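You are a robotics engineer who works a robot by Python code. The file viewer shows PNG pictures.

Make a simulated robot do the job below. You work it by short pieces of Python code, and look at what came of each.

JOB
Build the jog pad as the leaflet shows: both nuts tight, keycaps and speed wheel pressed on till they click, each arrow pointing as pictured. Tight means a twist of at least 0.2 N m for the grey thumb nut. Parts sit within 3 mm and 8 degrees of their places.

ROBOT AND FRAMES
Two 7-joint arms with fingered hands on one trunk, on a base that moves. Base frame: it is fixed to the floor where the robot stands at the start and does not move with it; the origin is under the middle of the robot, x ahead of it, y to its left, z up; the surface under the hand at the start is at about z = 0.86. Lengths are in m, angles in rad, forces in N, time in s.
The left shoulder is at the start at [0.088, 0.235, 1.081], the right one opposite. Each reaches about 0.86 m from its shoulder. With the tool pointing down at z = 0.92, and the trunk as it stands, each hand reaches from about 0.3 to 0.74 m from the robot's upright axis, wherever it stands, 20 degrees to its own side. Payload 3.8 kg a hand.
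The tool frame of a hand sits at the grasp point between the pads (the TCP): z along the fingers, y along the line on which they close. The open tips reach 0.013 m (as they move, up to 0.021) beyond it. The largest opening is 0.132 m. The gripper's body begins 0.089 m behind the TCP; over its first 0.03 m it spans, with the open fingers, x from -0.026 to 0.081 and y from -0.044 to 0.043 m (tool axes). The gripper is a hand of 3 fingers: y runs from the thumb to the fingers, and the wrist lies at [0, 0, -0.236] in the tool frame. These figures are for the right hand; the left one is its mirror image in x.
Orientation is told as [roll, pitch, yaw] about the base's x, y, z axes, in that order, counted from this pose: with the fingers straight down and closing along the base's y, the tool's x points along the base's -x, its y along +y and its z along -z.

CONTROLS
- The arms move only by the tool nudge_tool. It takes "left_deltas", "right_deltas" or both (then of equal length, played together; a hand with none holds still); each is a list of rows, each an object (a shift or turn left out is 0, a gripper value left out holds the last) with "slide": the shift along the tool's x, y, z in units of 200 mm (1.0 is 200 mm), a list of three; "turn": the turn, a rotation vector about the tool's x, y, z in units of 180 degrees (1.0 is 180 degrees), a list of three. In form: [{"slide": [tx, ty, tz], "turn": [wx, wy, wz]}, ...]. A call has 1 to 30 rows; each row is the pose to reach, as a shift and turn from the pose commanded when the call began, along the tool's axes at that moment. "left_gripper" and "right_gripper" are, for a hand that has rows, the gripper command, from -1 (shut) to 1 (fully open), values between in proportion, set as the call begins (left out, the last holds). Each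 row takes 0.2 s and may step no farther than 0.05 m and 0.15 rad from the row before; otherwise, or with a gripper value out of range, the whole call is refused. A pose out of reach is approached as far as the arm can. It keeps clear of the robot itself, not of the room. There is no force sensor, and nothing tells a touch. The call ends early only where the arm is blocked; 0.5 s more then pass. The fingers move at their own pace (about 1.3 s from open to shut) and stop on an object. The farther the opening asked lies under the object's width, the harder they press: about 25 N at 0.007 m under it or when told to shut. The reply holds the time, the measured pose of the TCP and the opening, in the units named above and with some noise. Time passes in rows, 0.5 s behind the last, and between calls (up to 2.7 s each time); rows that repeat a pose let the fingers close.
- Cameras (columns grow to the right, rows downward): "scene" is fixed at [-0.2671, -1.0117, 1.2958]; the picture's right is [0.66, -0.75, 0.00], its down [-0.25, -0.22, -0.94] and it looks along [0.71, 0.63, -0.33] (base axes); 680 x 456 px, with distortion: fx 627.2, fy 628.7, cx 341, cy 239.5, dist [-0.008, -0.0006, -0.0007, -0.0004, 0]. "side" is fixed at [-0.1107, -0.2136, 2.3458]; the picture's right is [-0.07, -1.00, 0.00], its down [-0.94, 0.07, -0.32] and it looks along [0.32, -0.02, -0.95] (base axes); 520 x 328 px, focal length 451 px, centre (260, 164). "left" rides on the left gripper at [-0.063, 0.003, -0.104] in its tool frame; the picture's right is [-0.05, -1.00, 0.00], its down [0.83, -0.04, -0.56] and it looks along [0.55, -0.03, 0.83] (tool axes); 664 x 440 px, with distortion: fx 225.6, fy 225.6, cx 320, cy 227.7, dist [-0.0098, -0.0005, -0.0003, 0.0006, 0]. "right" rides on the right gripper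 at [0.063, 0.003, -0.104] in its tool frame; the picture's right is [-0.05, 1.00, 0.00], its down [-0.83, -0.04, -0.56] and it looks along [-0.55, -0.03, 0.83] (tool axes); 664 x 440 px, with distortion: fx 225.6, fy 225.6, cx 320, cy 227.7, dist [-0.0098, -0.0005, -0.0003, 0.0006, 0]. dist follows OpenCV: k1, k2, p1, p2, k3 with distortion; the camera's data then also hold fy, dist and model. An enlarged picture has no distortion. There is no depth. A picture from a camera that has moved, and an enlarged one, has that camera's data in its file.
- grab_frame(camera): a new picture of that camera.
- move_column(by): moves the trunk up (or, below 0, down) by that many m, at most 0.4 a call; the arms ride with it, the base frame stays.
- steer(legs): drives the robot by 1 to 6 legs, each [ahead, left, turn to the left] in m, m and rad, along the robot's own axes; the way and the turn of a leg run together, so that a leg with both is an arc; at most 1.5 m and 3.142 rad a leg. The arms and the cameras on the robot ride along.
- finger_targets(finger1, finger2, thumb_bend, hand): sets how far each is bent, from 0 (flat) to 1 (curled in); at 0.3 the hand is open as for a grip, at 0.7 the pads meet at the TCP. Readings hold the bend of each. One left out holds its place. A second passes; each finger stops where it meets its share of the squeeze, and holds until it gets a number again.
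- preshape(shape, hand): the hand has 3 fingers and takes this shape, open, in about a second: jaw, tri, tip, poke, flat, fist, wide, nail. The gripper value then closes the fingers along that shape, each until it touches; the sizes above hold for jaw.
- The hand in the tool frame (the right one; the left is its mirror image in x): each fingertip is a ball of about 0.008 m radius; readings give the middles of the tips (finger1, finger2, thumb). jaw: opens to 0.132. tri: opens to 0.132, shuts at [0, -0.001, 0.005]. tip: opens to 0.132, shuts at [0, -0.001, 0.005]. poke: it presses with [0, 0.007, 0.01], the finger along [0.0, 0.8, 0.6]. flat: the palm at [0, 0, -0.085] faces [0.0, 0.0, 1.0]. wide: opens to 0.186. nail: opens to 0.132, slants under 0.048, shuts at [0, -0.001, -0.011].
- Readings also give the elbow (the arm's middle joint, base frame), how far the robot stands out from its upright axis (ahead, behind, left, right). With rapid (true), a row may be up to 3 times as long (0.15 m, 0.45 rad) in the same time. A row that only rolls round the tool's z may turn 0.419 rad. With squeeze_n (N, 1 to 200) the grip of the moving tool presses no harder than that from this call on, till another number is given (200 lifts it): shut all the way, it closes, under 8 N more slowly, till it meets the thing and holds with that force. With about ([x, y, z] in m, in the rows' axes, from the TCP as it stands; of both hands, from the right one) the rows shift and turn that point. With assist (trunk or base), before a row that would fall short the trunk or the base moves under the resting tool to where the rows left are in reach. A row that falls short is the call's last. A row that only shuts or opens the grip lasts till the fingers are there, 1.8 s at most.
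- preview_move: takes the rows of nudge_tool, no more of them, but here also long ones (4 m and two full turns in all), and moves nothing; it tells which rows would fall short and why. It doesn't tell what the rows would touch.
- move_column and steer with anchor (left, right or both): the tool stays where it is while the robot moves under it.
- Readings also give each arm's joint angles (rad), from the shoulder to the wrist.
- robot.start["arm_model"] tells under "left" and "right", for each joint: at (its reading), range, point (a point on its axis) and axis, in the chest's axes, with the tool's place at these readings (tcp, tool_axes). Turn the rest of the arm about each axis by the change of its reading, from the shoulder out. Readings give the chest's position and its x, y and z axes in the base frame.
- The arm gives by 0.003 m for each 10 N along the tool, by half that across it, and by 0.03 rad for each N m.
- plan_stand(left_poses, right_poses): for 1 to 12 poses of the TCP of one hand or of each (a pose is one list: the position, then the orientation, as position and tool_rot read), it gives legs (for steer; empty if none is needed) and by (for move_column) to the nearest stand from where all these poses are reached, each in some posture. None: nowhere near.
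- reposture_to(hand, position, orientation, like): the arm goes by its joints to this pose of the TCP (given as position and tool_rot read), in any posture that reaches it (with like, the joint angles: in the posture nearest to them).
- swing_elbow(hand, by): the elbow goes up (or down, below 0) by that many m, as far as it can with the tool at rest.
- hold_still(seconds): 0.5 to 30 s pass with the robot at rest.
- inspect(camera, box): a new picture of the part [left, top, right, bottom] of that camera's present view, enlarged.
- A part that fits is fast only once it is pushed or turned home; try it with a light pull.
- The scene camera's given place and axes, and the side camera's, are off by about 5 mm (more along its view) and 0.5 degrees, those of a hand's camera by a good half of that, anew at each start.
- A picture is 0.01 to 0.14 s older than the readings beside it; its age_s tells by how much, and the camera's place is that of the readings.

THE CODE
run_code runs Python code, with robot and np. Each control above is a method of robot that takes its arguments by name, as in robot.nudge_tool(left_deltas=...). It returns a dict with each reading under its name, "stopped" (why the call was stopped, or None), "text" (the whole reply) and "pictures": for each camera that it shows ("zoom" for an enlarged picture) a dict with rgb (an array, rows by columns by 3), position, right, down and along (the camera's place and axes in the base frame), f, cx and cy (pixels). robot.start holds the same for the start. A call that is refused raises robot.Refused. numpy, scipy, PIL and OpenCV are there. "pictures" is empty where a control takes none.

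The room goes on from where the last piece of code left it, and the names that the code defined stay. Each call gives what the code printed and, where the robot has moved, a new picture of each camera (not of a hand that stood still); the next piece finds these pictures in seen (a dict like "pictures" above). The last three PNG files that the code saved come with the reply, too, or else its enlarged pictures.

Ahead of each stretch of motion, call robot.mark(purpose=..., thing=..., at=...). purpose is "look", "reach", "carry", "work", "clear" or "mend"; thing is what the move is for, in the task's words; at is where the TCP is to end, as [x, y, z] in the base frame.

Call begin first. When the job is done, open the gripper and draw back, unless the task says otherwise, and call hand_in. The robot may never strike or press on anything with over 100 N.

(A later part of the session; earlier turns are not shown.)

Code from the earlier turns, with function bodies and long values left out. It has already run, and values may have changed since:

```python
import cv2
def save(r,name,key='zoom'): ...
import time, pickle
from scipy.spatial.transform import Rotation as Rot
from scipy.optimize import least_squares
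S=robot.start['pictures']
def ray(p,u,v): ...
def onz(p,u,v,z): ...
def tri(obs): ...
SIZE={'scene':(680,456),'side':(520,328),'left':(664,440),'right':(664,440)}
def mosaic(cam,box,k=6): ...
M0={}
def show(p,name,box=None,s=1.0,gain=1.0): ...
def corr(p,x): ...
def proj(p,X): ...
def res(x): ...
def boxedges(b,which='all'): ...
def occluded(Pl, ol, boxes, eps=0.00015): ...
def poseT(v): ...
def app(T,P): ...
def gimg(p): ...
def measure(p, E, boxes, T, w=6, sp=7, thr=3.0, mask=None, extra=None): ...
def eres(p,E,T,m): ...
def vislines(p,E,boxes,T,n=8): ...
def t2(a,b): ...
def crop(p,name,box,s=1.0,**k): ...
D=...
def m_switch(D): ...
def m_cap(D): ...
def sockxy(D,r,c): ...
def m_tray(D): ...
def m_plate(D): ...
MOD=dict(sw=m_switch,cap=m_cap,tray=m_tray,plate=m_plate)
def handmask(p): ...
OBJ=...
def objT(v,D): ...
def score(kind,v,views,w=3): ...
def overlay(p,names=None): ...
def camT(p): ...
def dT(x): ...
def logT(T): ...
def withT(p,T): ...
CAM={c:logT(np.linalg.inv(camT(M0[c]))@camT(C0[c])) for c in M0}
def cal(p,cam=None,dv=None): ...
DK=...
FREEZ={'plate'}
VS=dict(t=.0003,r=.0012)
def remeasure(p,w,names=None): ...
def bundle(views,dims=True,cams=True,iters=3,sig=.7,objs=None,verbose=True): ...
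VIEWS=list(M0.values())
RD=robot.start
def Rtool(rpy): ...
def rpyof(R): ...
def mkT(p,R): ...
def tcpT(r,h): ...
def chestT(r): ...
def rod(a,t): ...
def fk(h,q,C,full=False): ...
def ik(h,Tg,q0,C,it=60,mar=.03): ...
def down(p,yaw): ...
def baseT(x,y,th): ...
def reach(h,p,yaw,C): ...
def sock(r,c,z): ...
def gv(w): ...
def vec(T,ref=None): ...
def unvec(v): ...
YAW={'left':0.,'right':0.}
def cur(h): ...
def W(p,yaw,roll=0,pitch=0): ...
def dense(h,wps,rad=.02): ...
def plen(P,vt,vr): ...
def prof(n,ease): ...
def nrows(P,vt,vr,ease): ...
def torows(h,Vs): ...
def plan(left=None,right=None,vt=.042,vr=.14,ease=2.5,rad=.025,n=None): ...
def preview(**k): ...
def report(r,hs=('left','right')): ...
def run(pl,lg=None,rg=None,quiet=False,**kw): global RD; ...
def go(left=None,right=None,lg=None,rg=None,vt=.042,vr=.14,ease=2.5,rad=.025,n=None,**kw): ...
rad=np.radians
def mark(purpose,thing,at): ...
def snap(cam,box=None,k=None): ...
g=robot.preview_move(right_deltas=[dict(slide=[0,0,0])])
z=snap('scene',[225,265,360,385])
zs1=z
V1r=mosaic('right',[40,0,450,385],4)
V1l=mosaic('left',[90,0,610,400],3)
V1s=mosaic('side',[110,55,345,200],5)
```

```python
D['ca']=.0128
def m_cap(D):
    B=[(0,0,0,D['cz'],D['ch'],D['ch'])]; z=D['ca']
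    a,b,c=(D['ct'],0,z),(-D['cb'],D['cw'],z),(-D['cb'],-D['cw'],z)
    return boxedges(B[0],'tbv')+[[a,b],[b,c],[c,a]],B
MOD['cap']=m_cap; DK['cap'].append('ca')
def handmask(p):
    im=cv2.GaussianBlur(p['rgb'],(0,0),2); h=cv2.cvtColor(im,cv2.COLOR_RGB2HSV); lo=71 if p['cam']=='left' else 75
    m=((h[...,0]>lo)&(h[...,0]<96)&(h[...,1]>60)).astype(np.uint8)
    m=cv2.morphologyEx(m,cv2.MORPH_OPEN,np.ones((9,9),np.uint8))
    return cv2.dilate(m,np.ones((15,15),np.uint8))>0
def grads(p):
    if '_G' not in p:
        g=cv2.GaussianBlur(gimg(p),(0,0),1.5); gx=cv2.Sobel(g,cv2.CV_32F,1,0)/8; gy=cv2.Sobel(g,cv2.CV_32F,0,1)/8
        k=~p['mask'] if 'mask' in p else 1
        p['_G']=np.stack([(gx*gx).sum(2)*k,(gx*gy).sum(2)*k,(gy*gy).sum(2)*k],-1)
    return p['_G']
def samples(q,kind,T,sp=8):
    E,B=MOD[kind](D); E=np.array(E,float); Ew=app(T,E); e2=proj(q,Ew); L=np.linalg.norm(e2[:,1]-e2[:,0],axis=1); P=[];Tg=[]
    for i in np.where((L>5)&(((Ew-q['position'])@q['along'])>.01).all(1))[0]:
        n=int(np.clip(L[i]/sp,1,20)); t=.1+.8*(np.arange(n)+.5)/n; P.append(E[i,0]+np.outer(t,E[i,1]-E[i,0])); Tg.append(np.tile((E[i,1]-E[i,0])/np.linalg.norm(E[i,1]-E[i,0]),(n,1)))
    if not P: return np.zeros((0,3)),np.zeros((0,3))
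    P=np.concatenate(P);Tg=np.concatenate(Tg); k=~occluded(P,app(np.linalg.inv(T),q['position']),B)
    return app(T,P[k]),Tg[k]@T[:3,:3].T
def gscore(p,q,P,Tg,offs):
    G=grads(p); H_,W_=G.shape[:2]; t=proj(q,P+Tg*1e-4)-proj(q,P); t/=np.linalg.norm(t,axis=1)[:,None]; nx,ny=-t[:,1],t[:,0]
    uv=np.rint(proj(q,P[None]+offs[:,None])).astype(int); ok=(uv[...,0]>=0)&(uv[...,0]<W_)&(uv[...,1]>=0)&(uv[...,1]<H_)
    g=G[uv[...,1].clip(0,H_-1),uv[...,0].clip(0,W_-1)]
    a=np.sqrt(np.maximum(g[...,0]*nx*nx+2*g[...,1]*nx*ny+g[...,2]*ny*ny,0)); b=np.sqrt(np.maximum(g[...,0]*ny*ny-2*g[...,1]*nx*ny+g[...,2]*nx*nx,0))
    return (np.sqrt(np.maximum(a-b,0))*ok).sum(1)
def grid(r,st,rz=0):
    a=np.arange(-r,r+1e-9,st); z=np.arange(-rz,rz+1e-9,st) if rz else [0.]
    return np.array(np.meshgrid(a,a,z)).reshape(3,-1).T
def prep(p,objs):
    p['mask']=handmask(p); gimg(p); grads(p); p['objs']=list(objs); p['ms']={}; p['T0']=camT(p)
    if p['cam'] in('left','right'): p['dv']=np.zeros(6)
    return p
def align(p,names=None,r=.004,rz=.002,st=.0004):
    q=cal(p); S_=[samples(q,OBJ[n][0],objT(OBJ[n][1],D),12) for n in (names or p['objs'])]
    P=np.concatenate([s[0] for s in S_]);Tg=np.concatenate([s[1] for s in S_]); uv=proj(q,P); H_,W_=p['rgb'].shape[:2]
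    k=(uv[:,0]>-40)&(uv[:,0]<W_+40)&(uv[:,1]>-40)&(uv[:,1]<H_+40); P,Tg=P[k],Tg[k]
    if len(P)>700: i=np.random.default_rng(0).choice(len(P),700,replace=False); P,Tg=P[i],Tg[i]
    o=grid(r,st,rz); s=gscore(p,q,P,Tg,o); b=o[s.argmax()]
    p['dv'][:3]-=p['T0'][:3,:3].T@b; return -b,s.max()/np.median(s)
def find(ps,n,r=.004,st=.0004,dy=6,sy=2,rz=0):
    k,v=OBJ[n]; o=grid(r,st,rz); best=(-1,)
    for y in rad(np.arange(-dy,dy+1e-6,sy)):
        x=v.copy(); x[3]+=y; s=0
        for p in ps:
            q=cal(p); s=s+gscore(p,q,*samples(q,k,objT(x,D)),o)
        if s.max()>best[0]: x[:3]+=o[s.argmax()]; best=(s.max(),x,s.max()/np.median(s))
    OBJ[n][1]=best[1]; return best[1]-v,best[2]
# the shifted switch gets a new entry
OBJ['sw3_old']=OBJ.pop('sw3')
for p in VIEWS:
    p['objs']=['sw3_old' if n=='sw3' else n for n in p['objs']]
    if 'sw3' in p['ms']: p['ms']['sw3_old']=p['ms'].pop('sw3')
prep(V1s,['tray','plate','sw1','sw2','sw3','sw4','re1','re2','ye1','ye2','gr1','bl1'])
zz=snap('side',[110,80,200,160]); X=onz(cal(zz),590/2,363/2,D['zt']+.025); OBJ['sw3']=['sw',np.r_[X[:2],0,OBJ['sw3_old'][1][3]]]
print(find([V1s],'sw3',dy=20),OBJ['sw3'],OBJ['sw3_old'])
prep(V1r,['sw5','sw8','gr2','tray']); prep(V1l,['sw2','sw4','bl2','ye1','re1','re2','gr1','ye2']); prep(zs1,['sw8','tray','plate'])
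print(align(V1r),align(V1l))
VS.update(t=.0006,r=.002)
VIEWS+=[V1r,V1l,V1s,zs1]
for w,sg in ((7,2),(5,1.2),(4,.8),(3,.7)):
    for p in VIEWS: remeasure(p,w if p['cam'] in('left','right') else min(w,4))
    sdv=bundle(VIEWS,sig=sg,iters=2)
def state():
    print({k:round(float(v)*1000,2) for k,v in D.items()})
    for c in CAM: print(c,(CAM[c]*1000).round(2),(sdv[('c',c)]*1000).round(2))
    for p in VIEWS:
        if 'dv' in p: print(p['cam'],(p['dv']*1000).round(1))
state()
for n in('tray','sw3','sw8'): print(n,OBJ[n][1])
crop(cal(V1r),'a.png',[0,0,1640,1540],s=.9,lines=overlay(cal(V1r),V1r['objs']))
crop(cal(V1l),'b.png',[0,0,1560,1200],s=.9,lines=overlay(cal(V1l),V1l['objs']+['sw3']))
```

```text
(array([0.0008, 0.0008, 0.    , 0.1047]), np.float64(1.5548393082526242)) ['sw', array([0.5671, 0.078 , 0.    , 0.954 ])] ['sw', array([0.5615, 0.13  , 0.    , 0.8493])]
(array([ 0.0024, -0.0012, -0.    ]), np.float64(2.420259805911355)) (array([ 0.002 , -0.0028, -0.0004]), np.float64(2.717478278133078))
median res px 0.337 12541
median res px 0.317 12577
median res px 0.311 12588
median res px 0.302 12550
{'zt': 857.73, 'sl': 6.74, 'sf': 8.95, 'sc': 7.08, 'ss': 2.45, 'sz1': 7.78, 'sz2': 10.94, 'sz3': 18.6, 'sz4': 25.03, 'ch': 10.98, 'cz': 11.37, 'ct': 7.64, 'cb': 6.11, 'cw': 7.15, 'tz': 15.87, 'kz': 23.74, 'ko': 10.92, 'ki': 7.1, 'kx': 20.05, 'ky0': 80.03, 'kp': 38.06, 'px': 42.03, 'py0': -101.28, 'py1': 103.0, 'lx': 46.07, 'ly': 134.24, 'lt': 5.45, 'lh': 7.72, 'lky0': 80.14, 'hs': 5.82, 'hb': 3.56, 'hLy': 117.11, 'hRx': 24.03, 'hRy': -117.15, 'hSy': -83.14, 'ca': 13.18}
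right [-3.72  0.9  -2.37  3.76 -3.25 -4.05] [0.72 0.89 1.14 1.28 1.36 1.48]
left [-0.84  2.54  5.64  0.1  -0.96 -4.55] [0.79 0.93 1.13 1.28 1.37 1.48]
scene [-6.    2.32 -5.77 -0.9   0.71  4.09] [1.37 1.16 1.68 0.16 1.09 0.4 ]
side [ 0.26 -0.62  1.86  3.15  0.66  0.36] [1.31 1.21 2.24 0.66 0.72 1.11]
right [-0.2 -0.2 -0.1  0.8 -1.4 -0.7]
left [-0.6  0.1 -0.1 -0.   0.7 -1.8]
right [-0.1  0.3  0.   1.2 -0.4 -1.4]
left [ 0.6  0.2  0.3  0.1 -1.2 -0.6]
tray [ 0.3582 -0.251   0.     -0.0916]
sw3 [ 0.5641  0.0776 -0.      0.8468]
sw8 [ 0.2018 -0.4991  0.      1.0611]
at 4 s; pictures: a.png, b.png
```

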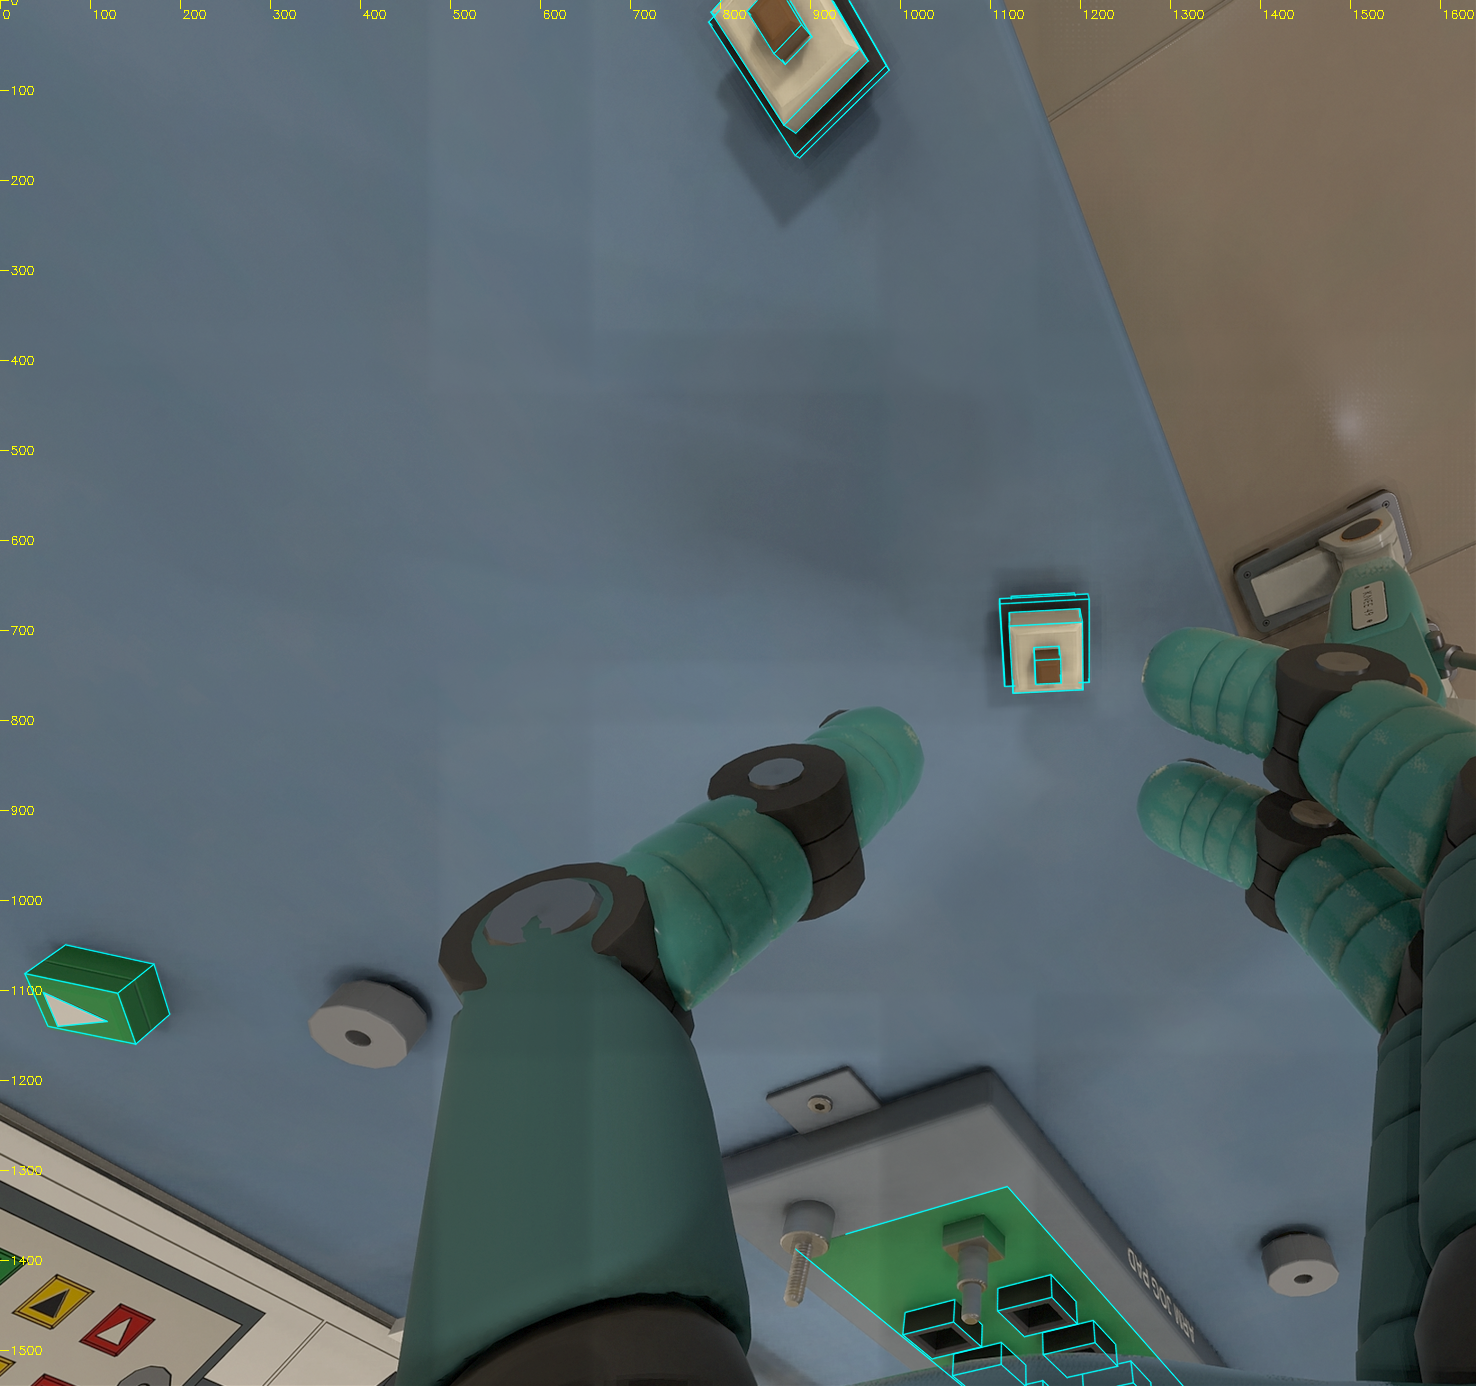

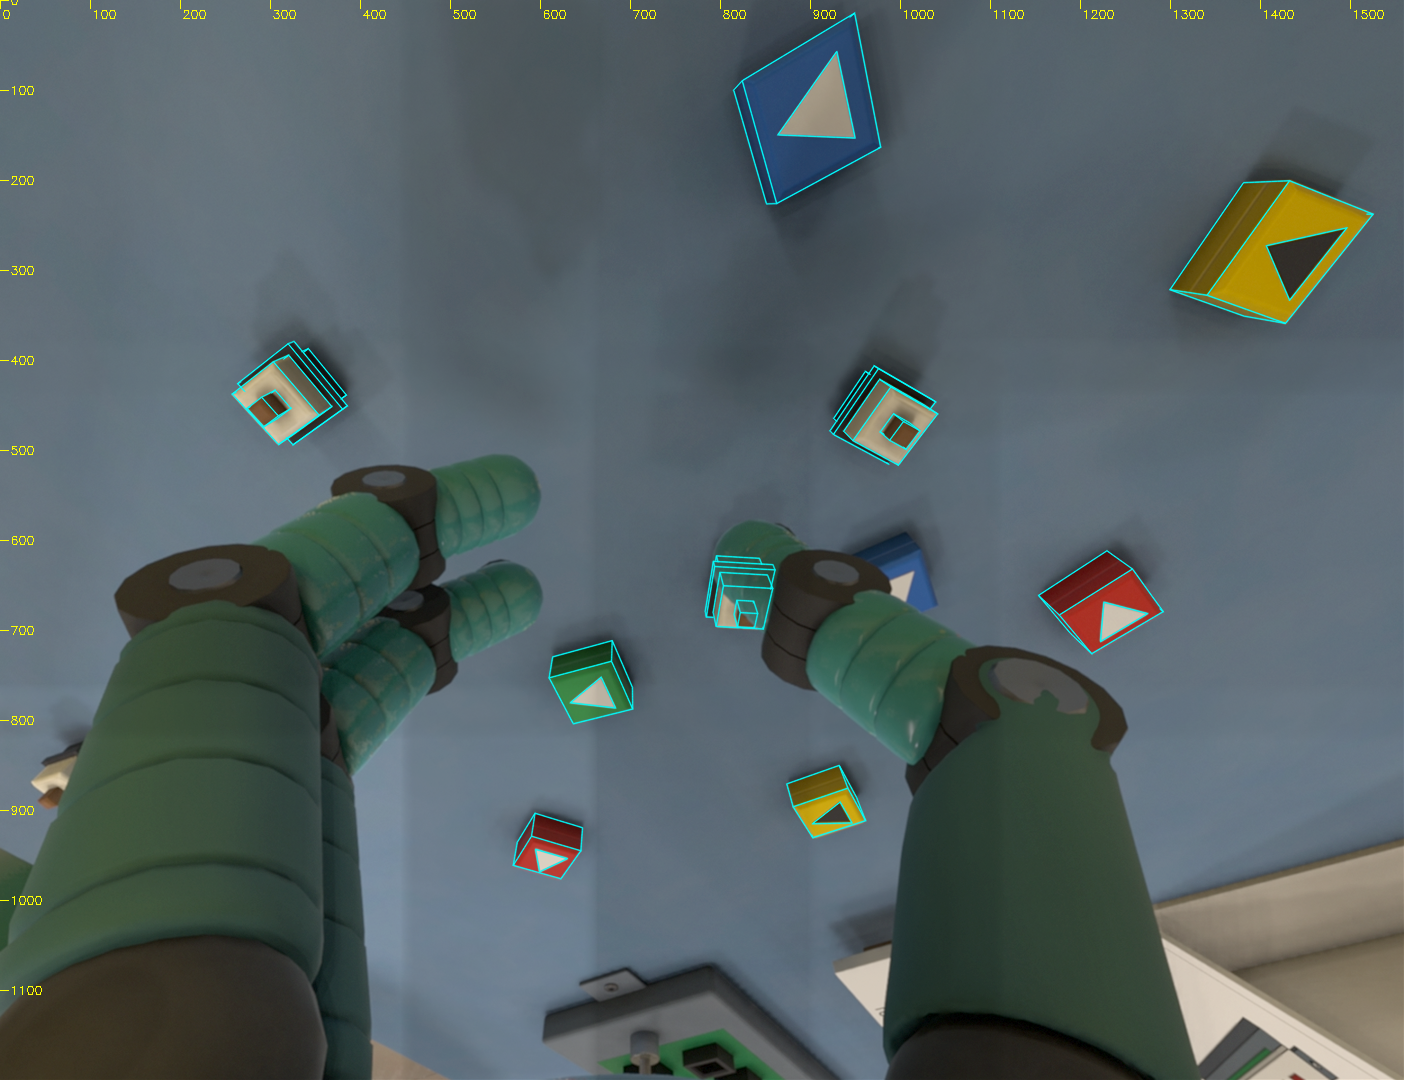

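```python
MNT={}
for c in('left','right'):
    Ls=[np.linalg.inv(tcpT(robot.start,c))@camT(S[c]),np.linalg.inv(tcpT(RD,c))@camT(seen[c])]
    MNT[c]=mkT([.063*(1 if c=='right' else -1),.003,-.104],Rot.from_matrix([L[:3,:3] for L in Ls]).mean().as_matrix())
def toolcam(p):   # the picture as a camera in the tool frame
    return withT(p,MNT[p['cam']]@dT(CAM[p['cam']]))
def sil(q,C,R,ax,n=14,lim=.15):
    u=C-q['position']; d=np.linalg.norm(u); u=u/d; a=ax-u*(ax@u); a/=np.linalg.norm(a); b=np.cross(u,a)
    t=np.linspace(-1,1,n+1)*(np.pi/2-lim); P=C-R*R/d*u+R*np.sqrt(1-R*R/d/d)*(np.outer(np.cos(t),a)+np.outer(np.sin(t),b))
    return np.stack([P[:-1],P[1:]],1)
def fitball(q,C,R,ax):
    C=np.array(C,float); ax=np.array(ax,float); I4=np.eye(4); q=dict(q); q.pop('mask',None); d0=np.linalg.norm(C-q['position'])
    A=np.stack([q['right'],q['down']]); x=np.array([0,0,R])
    def geo(x):
        u=C+x[:2]@A-q['position']; return q['position']+u/np.linalg.norm(u)*d0
    for w in (16,10,6,4,3):
        m=measure(q,sil(q,geo(x),x[2],ax),[],I4,w=w,sp=3,thr=2)
        x=least_squares(lambda x:np.r_[eres(q,sil(q,geo(x),x[2],ax),I4,m),(x[2]-R)/.0002],x,loss='cauchy',f_scale=w/5,x_scale=1e-3).x
    r=eres(q,sil(q,geo(x),x[2],ax),I4,m)
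    return geo(x),x[2],np.median(np.abs(r)),[(a,b) for a,b in proj(q,sil(q,geo(x),x[2],ax))]
for p,nm in((V1r,'a.png'),(V1l,'b.png')):
    q=toolcam(p); s=1 if p['cam']=='right' else -1; L=[]
    for C,R,ax in(([.012*s,.0248,.005],.008,[0,-.8,.6]),([-.012*s,.0248,.005],.008,[0,-.8,.6]),([0,-.0256,.0046],.0088,[0,.45,.9])):
        c,R_,e,l=fitball(q,C,R,ax); L+=l; print(p['cam'],np.array(C)*1e3,(c*1e3).round(2),round(R_*1e3,2),round(e,2))
    u=proj(q,[0,0,.005]); k=p['f']/225.6; crop(q,nm,[u[0]-120*k,u[1]-50*k,u[0]+120*k,u[1]+70*k],s=5/k,lines=L)
# the right hand seen by the scene camera
Tt=camT(cal(V1r))@np.linalg.inv(MNT['right']@dT(CAM['right'])); print(vec(Tt),cur('right'))
q=withT(zs1,np.linalg.inv(Tt)@camT(cal(zs1))); L=[]
for C,R,ax in(([.012,.0248,.005],.008,[0,-.8,.6]),([0,-.0256,.0046],.0088,[0,.45,.9])):
    c,R_,e,l=fitball(q,C,R,ax); L+=l; print('scene',np.array(C)*1e3,(c*1e3).round(2),round(R_*1e3,2),round(e,2))
crop(q,'c.png',[150,130,550,400],s=3,lines=L)
qr=toolcam(V1r)
for n,a,b in(('f1 dip',(445,603),(1343,662)),('th dip',(878,479),(776,773)),('th pip',(977,304),(540,908))):
    print(n,tri([(q,a[0]/2,a[1]/2),(qr,b[0]/.9,b[1]/.9)]))
```

```text
right [12.  24.8  5. ] [13.31 23.98  5.78] 7.46 0.47
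right [-12.   24.8   5. ] [-9.86 24.14  6.57] 7.49 0.34
right [  0.  -25.6   4.6] [  1.79 -26.09   5.5 ] 8.48 0.29
left [-12.   24.8   5. ] [-12.39  23.92   5.34] 7.31 0.28
left [12.  24.8  5. ] [10.53 23.83  6.15] 7.13 0.19
left [  0.  -25.6   4.6] [ -0.66 -25.41   5.01] 8.33 0.42
[ 0.2052 -0.4996  0.9213 -0.0003 -0.0027  1.0544] [ 0.2043 -0.4979  0.925   0.      0.      1.0549]
scene [12.  24.8  5. ] [13.16 25.03  7.11] 7.97 0.43
scene [  0.  -25.6   4.6] [  1.64 -26.5    7.07] 8.72 0.18
f1 dip (array([ 0.021 ,  0.0398, -0.0081]), [0.00018406108587618863, 0.00018406108587616033])
th dip (array([ 0.0098, -0.0352, -0.0113]), [2.2623368885871193e-05, 2.262336888583932e-05])
th pip (array([ 0.0121, -0.0519, -0.0415]), [0.00017472774506302832, 0.0001747277450629692])
at 4 s; pictures: a.png, b.png, c.png
```

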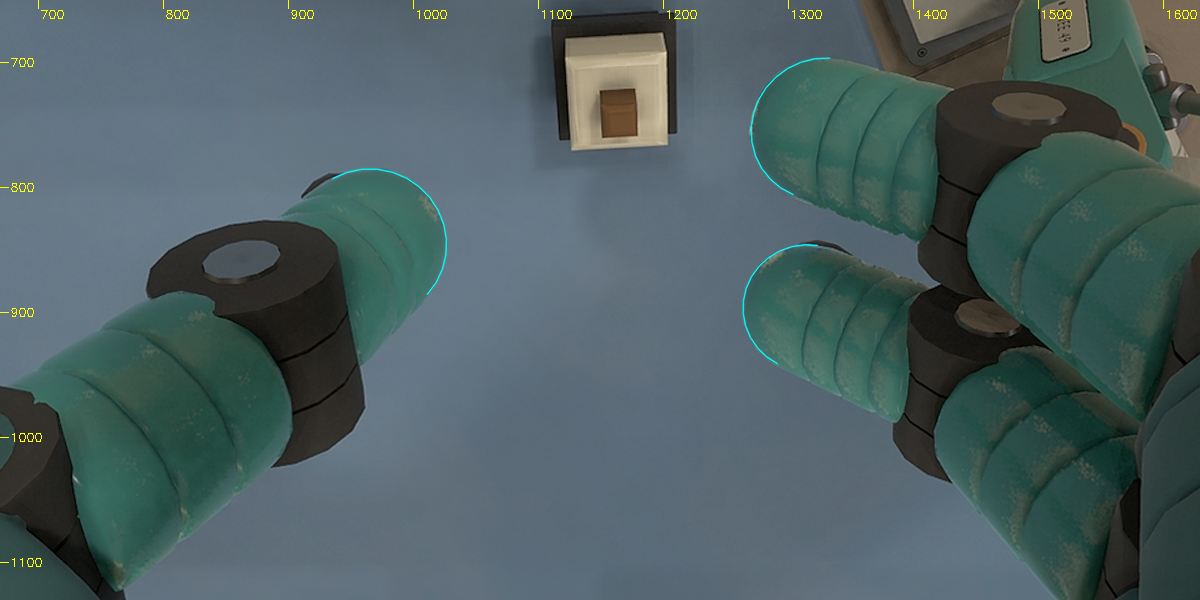

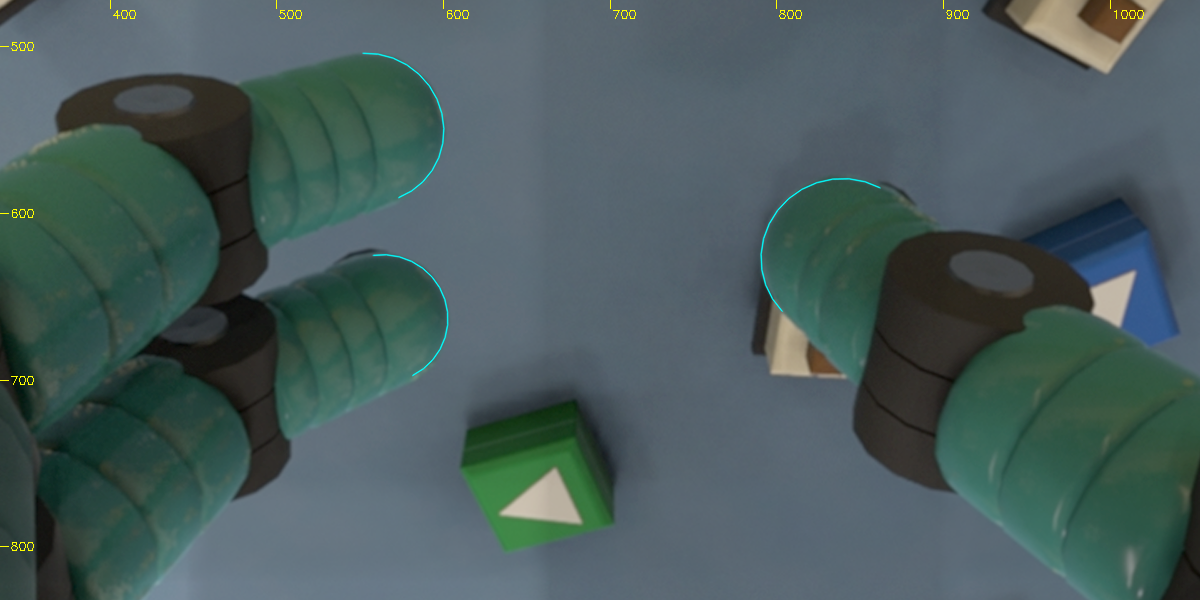

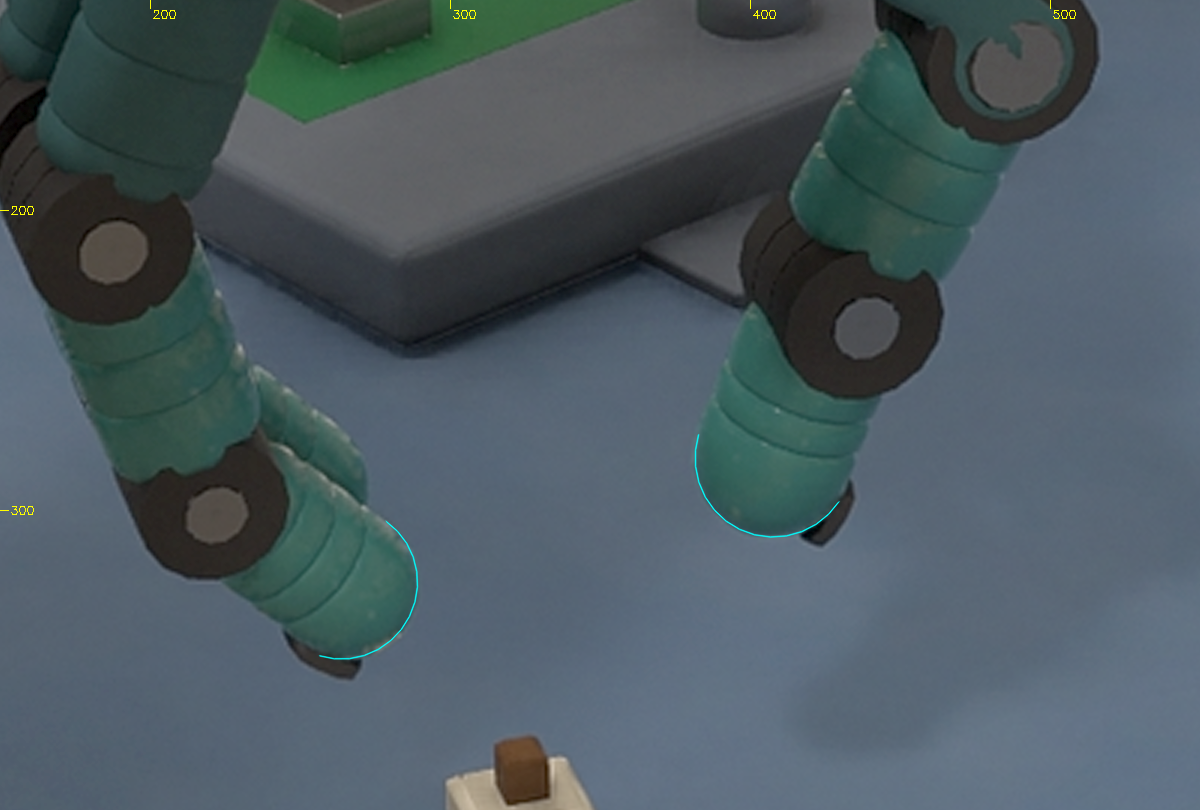

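```python
D.update(Rf=.0078,Rt=.0087); D['zt']=.8595
def pget(k):
    if k[0]=='c': return CAM[k[1]]
    if k[0]=='v': return VID[k[1]]['dv']
    if k[0]=='o': return OBJ[k[1]][1]
    if k[0]=='d': return np.array([D[k[1]]])
def pset(k,x):
    if k[0]=='c': CAM[k[1]]=x
    if k[0]=='v': VID[k[1]]['dv']=x
    if k[0]=='o': OBJ[k[1]][1]=x
    if k[0]=='d': D[k[1]]=float(x[0])
VID={}
def toolT(p): return p['T0']@dT(p['dv'])@np.linalg.inv(MNT[p['cam']])
def tipgeo(h,w):
    s=1 if h=='right' else -1; a=np.interp(w,[0,.034,.132],[.93,.85,.1]); b=np.interp(w,[0,.034,.132],[.7,.5,-.15])
    return [([.012*s,w/2+.008,.005],'Rf',[0,-np.sin(a),np.cos(a)]),([-.012*s,w/2+.008,.005],'Rf',[0,-np.sin(a),np.cos(a)]),([0,-w/2-.009,.0044],'Rt',[0,np.sin(b),np.cos(b)])]
TIPB=[]
def tipfun(b):
    p,hv=b['p'],b['hv']; q=withT(p,np.linalg.inv(toolT(hv))@camT(cal(p))); q.pop('mask',None)
    C,R,ax=tipgeo(hv['cam'],b['w'])[b['i']]; return q,sil(q,np.array(C),D[R],np.array(ax),lim=.3)
def tipmeas(w):
    for b in TIPB: q,E=tipfun(b); b['m']=measure(q,E,[],np.eye(4),w=w,sp=3,thr=2)
def vkeys(p):
    if 'dv' in p: VID[id(p)]=p; return [('v',id(p))]
    return []
def bundle(views,dims=True,cams=True,iters=2,sig=.7,objs=None,tips=False,verbose=True,vs=None):
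    vs=vs or VS; blocks=[]
    for p in views:
        for n,m in p['ms'].items():
            k=OBJ[n][0]
            ks=vkeys(p)+([('c',p['cam'])] if cams else [])+([('o',n)] if objs is None or n in objs else [])+([('d',d) for d in DK[k]+['zt']] if dims else [])
            blocks.append((ks,lambda p=p,n=n,m=m,k=k: eres(cal(p),MOD[k](D)[0],objT(OBJ[n][1],D),m),m,p.get('sig',1)))
    if tips:
        for b in TIPB:
            ks=list(dict.fromkeys(vkeys(b['p'])+vkeys(b['hv'])+[('c',b['p']['cam']),('d','Rf'),('d','Rt')]))
            blocks.append((ks,lambda b=b: eres(*tipfun(b),np.eye(4),b['m']),b['m'],3))
    idx={};N=0
    for ks,*_ in blocks:
        for k in ks:
            if k not in idx: n=len(pget(k)); idx[k]=np.arange(N,N+n); N+=n
    h=1e-6
    for it in range(iters):
        Hs=np.zeros((N,N)); g=np.zeros(N); tot=[]
        for ks,f,m,sc in blocks:
            r=f(); J=[]; tot.append(np.abs(r))
            if not ks: continue
            for k in ks:
                x0=pget(k).copy()
                for i in range(len(x0)): x=x0.copy(); x[i]+=h; pset(k,x); J.append((f()-r)/h)
                pset(k,x0)
            ii=np.concatenate([idx[k] for k in ks]); J=np.array(J).T; sg=sig*sc
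            w=1/(1+(r/(1.5*sg))**2)**1.5/sg**2*np.clip(m['g']/12,.1,1)*min(1,(25/len(r))**.5)*.5
            Hs[np.ix_(ii,ii)]+=J.T@(J*w[:,None]); g[ii]+=J.T@(w*r)
        for k,ii in idx.items():
            x=pget(k)
            if k[0]=='c': s=np.array([.0035,.0035,.005,.005,.005,.005])*(1 if k[1] in('scene','side') else .6)
            elif k[0]=='v': s=np.array([vs['t']]*3+[vs['r']]*3)
            elif k[0]=='o':
                s=np.array([.01,.01,.01,.2,.2,.2][:len(x)]); x=np.zeros(len(x))
                if k[1] not in FREEZ and len(x)==4: s[2]=1e-6
            else: x=np.zeros(1); s=np.array([.002])
            Hs[ii,ii]+=1/s**2; g[ii]+=x/s**2
        dx=-np.linalg.solve(Hs,g)
        for k,ii in idx.items(): pset(k,pget(k)+dx[ii])
    sdv=np.sqrt(np.diag(np.linalg.inv(Hs))); tot=np.concatenate(tot)
    if verbose: print('median res px',np.median(tot).round(3),len(tot))
    return {k:sdv[ii] for k,ii in idx.items()}
D['zt']=.85773
TIPB=[dict(p=V1r,hv=V1r,w=.0336,i=i) for i in range(3)]+[dict(p=V1l,hv=V1l,w=.0336,i=i) for i in range(3)]+[dict(p=zs1,hv=V1r,w=.0336,i=i) for i in(0,2)]
TIPB+=[dict(p=M0['right'],hv=M0['right'],w=.1319,i=i) for i in(0,2)]+[dict(p=M0['left'],hv=M0['left'],w=.1319,i=2)]
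t0=time.time()
for w,sg in((18,2.5),(12,1.5),(8,1),(6,.7)):
    tipmeas(w); sdv=bundle(VIEWS,sig=sg,tips=True)
print(time.time()-t0); state()
for b in TIPB: r=eres(*tipfun(b),np.eye(4),b['m']); print(b['p']['cam'],b['w'],b['i'],np.median(r).round(1),np.median(np.abs(r)).round(1))
print(vec(toolT(V1r)),cur('right')); print(vec(toolT(V1l)),cur('left'))
for n in('tray','sw3','sw8'): print(n,OBJ[n][1])
```

```text
Traceback (most recent call last):
  File "code24", line 74, in <module>
    tipmeas(w); sdv=bundle(VIEWS,sig=sg,tips=True)
                    ~~~~~~^^^^^^^^^^^^^^^^^^^^^^^^
  File "code24", line 46, in bundle
    r=f(); J=[]; tot.append(np.abs(r))
  File "code24", line 37, in <lambda>
    blocks.append((ks,lambda b=b: eres(*tipfun(b),np.eye(4),b['m']),b['m'],3))
                                  ~~~~^^^^^^^^^^^^^^^^^^^^^^^^^^^^^
  File "code11", line 58, in eres
    E=np.asarray(E,float); Pl=E[m['I'],0]+(E[m['I'],1]-E[m['I'],0])*m['T'][:,None]
                                ~^^^^^
TypeError: 'NoneType' object is not subscriptable
at 4 s; pictures: none, as the robot has not moved
```

```python
def tipfun(b):
    p,hv=b['p'],b['hv']; q=withT(p,np.linalg.inv(toolT(hv))@camT(cal(p))); q.pop('mask',None)
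    C,R,ax=tipgeo(hv['cam'],b['w'])[b['i']]; return q,sil(q,np.array(C),D[R]*1.005,np.array(ax),n=9,lim=.3)
t0=time.time()
for w,sg in((18,2.5),(12,1.5),(8,1),(6,.7)):
    tipmeas(w); sdv=bundle(VIEWS,sig=sg,tips=True)
print(time.time()-t0); state()
for b in TIPB: r=eres(*tipfun(b),np.eye(4),b['m']); print(b['p']['cam'],b['w'],b['i'],np.median(r).round(1),np.median(np.abs(r)).round(1))
print(vec(toolT(V1r)),cur('right')); print(vec(toolT(V1l)),cur('left'))
for n in('tray','sw3','sw8'): print(n,OBJ[n][1])
```

```text
median res px 0.336 13031
median res px 0.329 13012
median res px 0.32 13031
median res px 0.313 13037
10.025243759155273
{'zt': 860.93, 'sl': 6.74, 'sf': 8.95, 'sc': 7.08, 'ss': 2.45, 'sz1': 7.78, 'sz2': 10.93, 'sz3': 18.58, 'sz4': 25.02, 'ch': 10.98, 'cz': 11.37, 'ct': 7.63, 'cb': 6.1, 'cw': 7.14, 'tz': 15.86, 'kz': 23.73, 'ko': 10.92, 'ki': 7.1, 'kx': 20.05, 'ky0': 80.02, 'kp': 38.05, 'px': 42.02, 'py0': -101.24, 'py1': 102.99, 'lx': 46.06, 'ly': 134.2, 'lt': 5.45, 'lh': 7.72, 'lky0': 80.12, 'hs': 5.82, 'hb': 3.56, 'hLy': 117.08, 'hRx': 24.02, 'hRy': -117.12, 'hSy': -83.12, 'ca': 13.17, 'Rf': 7.43, 'Rt': 8.38}
right [-3.21  3.17 -4.6   3.5  -3.35 -3.97] [0.2  0.18 0.15 1.27 1.18 0.87]
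left [-1.13  3.81  2.6   0.02 -1.35 -4.54] [0.2  0.18 0.24 1.27 1.31 1.05]
scene [-6.6  -0.84 -5.98 -0.88  1.01  4.18] [0.9  0.41 1.   0.16 0.71 0.27]
side [-0.3  -1.71 -0.68  3.26  0.63  0.67] [1.12 1.08 1.16 0.66 0.67 0.73]
right [-0.1 -0.5 -0.3  1.1 -1.4 -0.6]
left [-0.8  0.2  0.1  0.   0.9 -1.6]
right [-0.4  0.4  0.1  1.3 -0.5 -1.3]
left [ 0.9  0.1  0.4  0.1 -1.  -0.3]
right 0.0336 0 -0.3 1.7
right 0.0336 1 0.1 1.2
right 0.0336 2 0.2 0.6
left 0.0336 0 -0.0 0.7
left 0.0336 1 0.5 1.1
left 0.0336 2 0.3 1.0
scene 0.0336 0 -0.5 0.5
scene 0.0336 2 0.3 0.6
right 0.1319 0 0.3 1.1
right 0.1319 2 -0.4 0.8
left 0.1319 2 -0.1 0.9
[ 0.2055 -0.4997  0.9213 -0.0003 -0.0025  1.0542] [ 0.2043 -0.4979  0.925   0.      0.      1.0549]
[ 0.5613  0.1294  0.9247  0.0036 -0.0009  0.8524] [0.5615 0.13   0.925  0.     0.     0.8493]
tray [ 0.3585 -0.2504  0.     -0.0919]
sw3 [ 0.5645  0.078  -0.      0.8451]
sw8 [ 0.2021 -0.4984  0.      1.0607]
at 4 s; pictures: none, as the robot has not moved
```

```python
def spheres(h,w):
    s=1 if h=='right' else -1; a=np.interp(w,[0,.034,.132],[.95,.80,.1]); b=np.interp(w,[0,.034,.132],[.65,.47,-.15]); out=[]
    for x,sg,an,R,L,z in((.012,1,a,.008,.0215,.005),(-.012,1,a,.008,.0215,.005),(0,-1,b,.009,.020,.0044)):
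        c=np.array([x,sg*(w/2+R),z]); d=np.array([0,-sg*np.sin(an),np.cos(an)]); n=np.array([0,sg*np.cos(an),np.sin(an)])
        for t in np.linspace(0,L,6): out.append((*(c-d*t),R+(.001 if t==L else 0),sg))
        out.append((*(c+d*.0045+n*(R-.0015)),.0018,sg))
        for t in (.01,.02,.03): out.append((*(c-d*L-t*np.array([0,-sg*.45,.89])),R+.001,sg))
    return np.array(out)
def sdbox(Pl,b):
    cx,cy,z0,z1,hx,hy=b; q=np.abs(Pl-[cx,cy,(z0+z1)/2])-[hx,hy,(z1-z0)/2]
    return np.linalg.norm(np.maximum(q,0),axis=1)+np.minimum(q.max(1),0)
LIVE=set(OBJ)-{'sw3_old'}
def clear(h,v,w,skip=(),top=3):
    Sp=spheres(h,w); P=app(unvec(v),Sp[:,:3]); out=[(float(((P[:,2]-Sp[:,3]).min()-D['zt'])*1e3),'table')]
    for n in LIVE:
        if n in skip: continue
        k,x=OBJ[n]; Pl=app(np.linalg.inv(objT(x,D)),P); d=np.min([sdbox(Pl,b)-Sp[:,3] for b in MOD[k](D)[1]],0)
        out.append((float(d.min()*1e3),n+('/F' if Sp[d.argmin(),4]>0 else '/T')))
    return [(round(a,1),b) for a,b in sorted(out)[:top]]
def near(y,ref,per=np.pi/2): return y+per*np.round((ref-y)/per)
def grasp(n,ref,hh=.017,oy=.0009):
    v=OBJ[n][1]; y=near(v[3],ref); return W([v[0]+oy*np.sin(y),v[1]-oy*np.cos(y),D['zt']+v[2]+hh+.005],y)
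for ref in(rad(50),rad(140)):
    for w in(.034,.028): print(ref,w,clear('left',grasp('sw3',ref),w))
g8=grasp('sw8',1.05); print(g8,clear('right',g8,.034))
ERR={'right':vec(toolT(V1r),YAW['right'])-cur('right'),'left':vec(toolT(V1l),YAW['left'])-cur('left')}; print(ERR)
```

```text
0.8726646259971648 0.034 [(0.2, 'bl1/T'), (7.4, 'table'), (8.6, 'sw3/F')]
0.8726646259971648 0.028 [(2.3, 'bl1/T'), (5.9, 'sw3/F'), (7.4, 'table')]
2.443460952792061 0.034 [(7.4, 'table'), (8.6, 'sw3/F'), (17.2, 'gr1/F')]
2.443460952792061 0.028 [(5.9, 'sw3/F'), (7.4, 'table'), (18.3, 'gr1/F')]
[ 0.2028 -0.4988  0.8829  0.      0.      1.0607] [(7.4, 'table'), (8.6, 'sw8/F'), (72.0, 'sw5/T')]
{'right': array([ 0.0012, -0.0018, -0.0037, -0.0003, -0.0025, -0.0007]), 'left': array([-0.0002, -0.0006, -0.0003,  0.0036, -0.0009,  0.0031])}
at 4 s; pictures: none, as the robot has not moved
```

```python
g3=grasp('sw3',rad(140))
mark('reach','switch',g8)
a=g8-ERR['right']
r=go(right=[a+[0,0,.015,0,0,0],a],left=[g3+[0,0,.035,0,0,0]])
def tiles(h,boxes,objs):
    out=[]
    for b in boxes: out.append(snap(h,b))
    return out
def wide(h,objs,box=(120,50,530,330),k=3):
    p=mosaic(h,list(box),k); prep(p,objs); return p
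def locate(p,objs=None,free=(),r=.003,rz=.0016,vs=None,do_align=True):
    if do_align: a=align(p,[n for n in p['objs'] if n not in free] or None,r=r,rz=rz)
    for w,sg in((6,1.5),(4,1),(3,.7)):
        remeasure(p,w); s=bundle([p],dims=False,cams=False,sig=sg,objs=free,verbose=False,vs=vs)
    return s
def actual(p): h=p['cam']; return vec(toolT(p),YAW[h])
def seterr(p):
    h=p['cam']; ERR[h]=actual(p)-cur(h); print(h,'actual',actual(p),'err',(ERR[h]*1e3).round(1),'dv',(p['dv']*1e3).round(1))
pr=wide('right',['sw8','gr2','tray'],box=(20,130,430,385),k=3); locate(pr); seterr(pr)
pl_=wide('left',['sw3','sw4','bl1','gr1','ye2','re1','sw2','bl2'],box=(110,30,540,310),k=3); locate(pl_); seterr(pl_)
print('want',g8)
crop(cal(pr),'a.png',[0,0,1230,765],lines=overlay(cal(pr),pr['objs']))
crop(cal(pl_),'b.png',[0,0,1290,840],lines=overlay(cal(pl_),pl_['objs']))
z=snap('scene',[240,330,345,400]); crop(z,'c.png',[0,0,680,455],s=1.5,step=0)
```

```text
left t 6.9 pos [0.5668 0.0797 0.9184] rot [ 0.003 -0.001  2.417] err mm [1.7 1.  0.5] mrad [-2.  3.  1.] w 0.0334 bend [0.6, 0.6, 0.6] 
   tips [[-12.4, 25.1, 5.5], [12.6, 24.5, 5.0], [0.3, -25.4, 5.2]] q [2.02, 0.82, -1.23, 1.42, -1.48, 1.68, 1.9]
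right t 6.9 pos [ 0.2022 -0.496   0.8867] rot [0.005 0.005 1.063] err mm [0.5 1.  0.1] mrad [0. 5. 2.] w 0.0336 bend [0.6, 0.6, 0.6] 
   tips [[11.4, 25.0, 5.4], [-12.1, 24.7, 4.9], [-0.1, -25.9, 5.0]] q [-0.77, 1.16, 1.32, 2.32, -1.46, 1.7, 0.73]
right actual [ 0.2017 -0.4983  0.8867  0.0018  0.0062  1.0622] err [ 0.1 -1.4  0.1  1.5  3.7  0.8] dv [ 0.7 -0.2  0.7  2.1 -1.1 -0.3]
left actual [ 0.5659  0.0793  0.9187  0.0048 -0.0032  2.4192] err [ 0.8  0.6  0.7  4.8 -3.2  3.3] dv [ 0.2 -0.   1.1 -0.1 -1.5 -2.4]
want [ 0.2028 -0.4988  0.8829  0.      0.      1.0607]
at 7 s; pictures: scene, right, left, side, a.png, b.png, c.png
```

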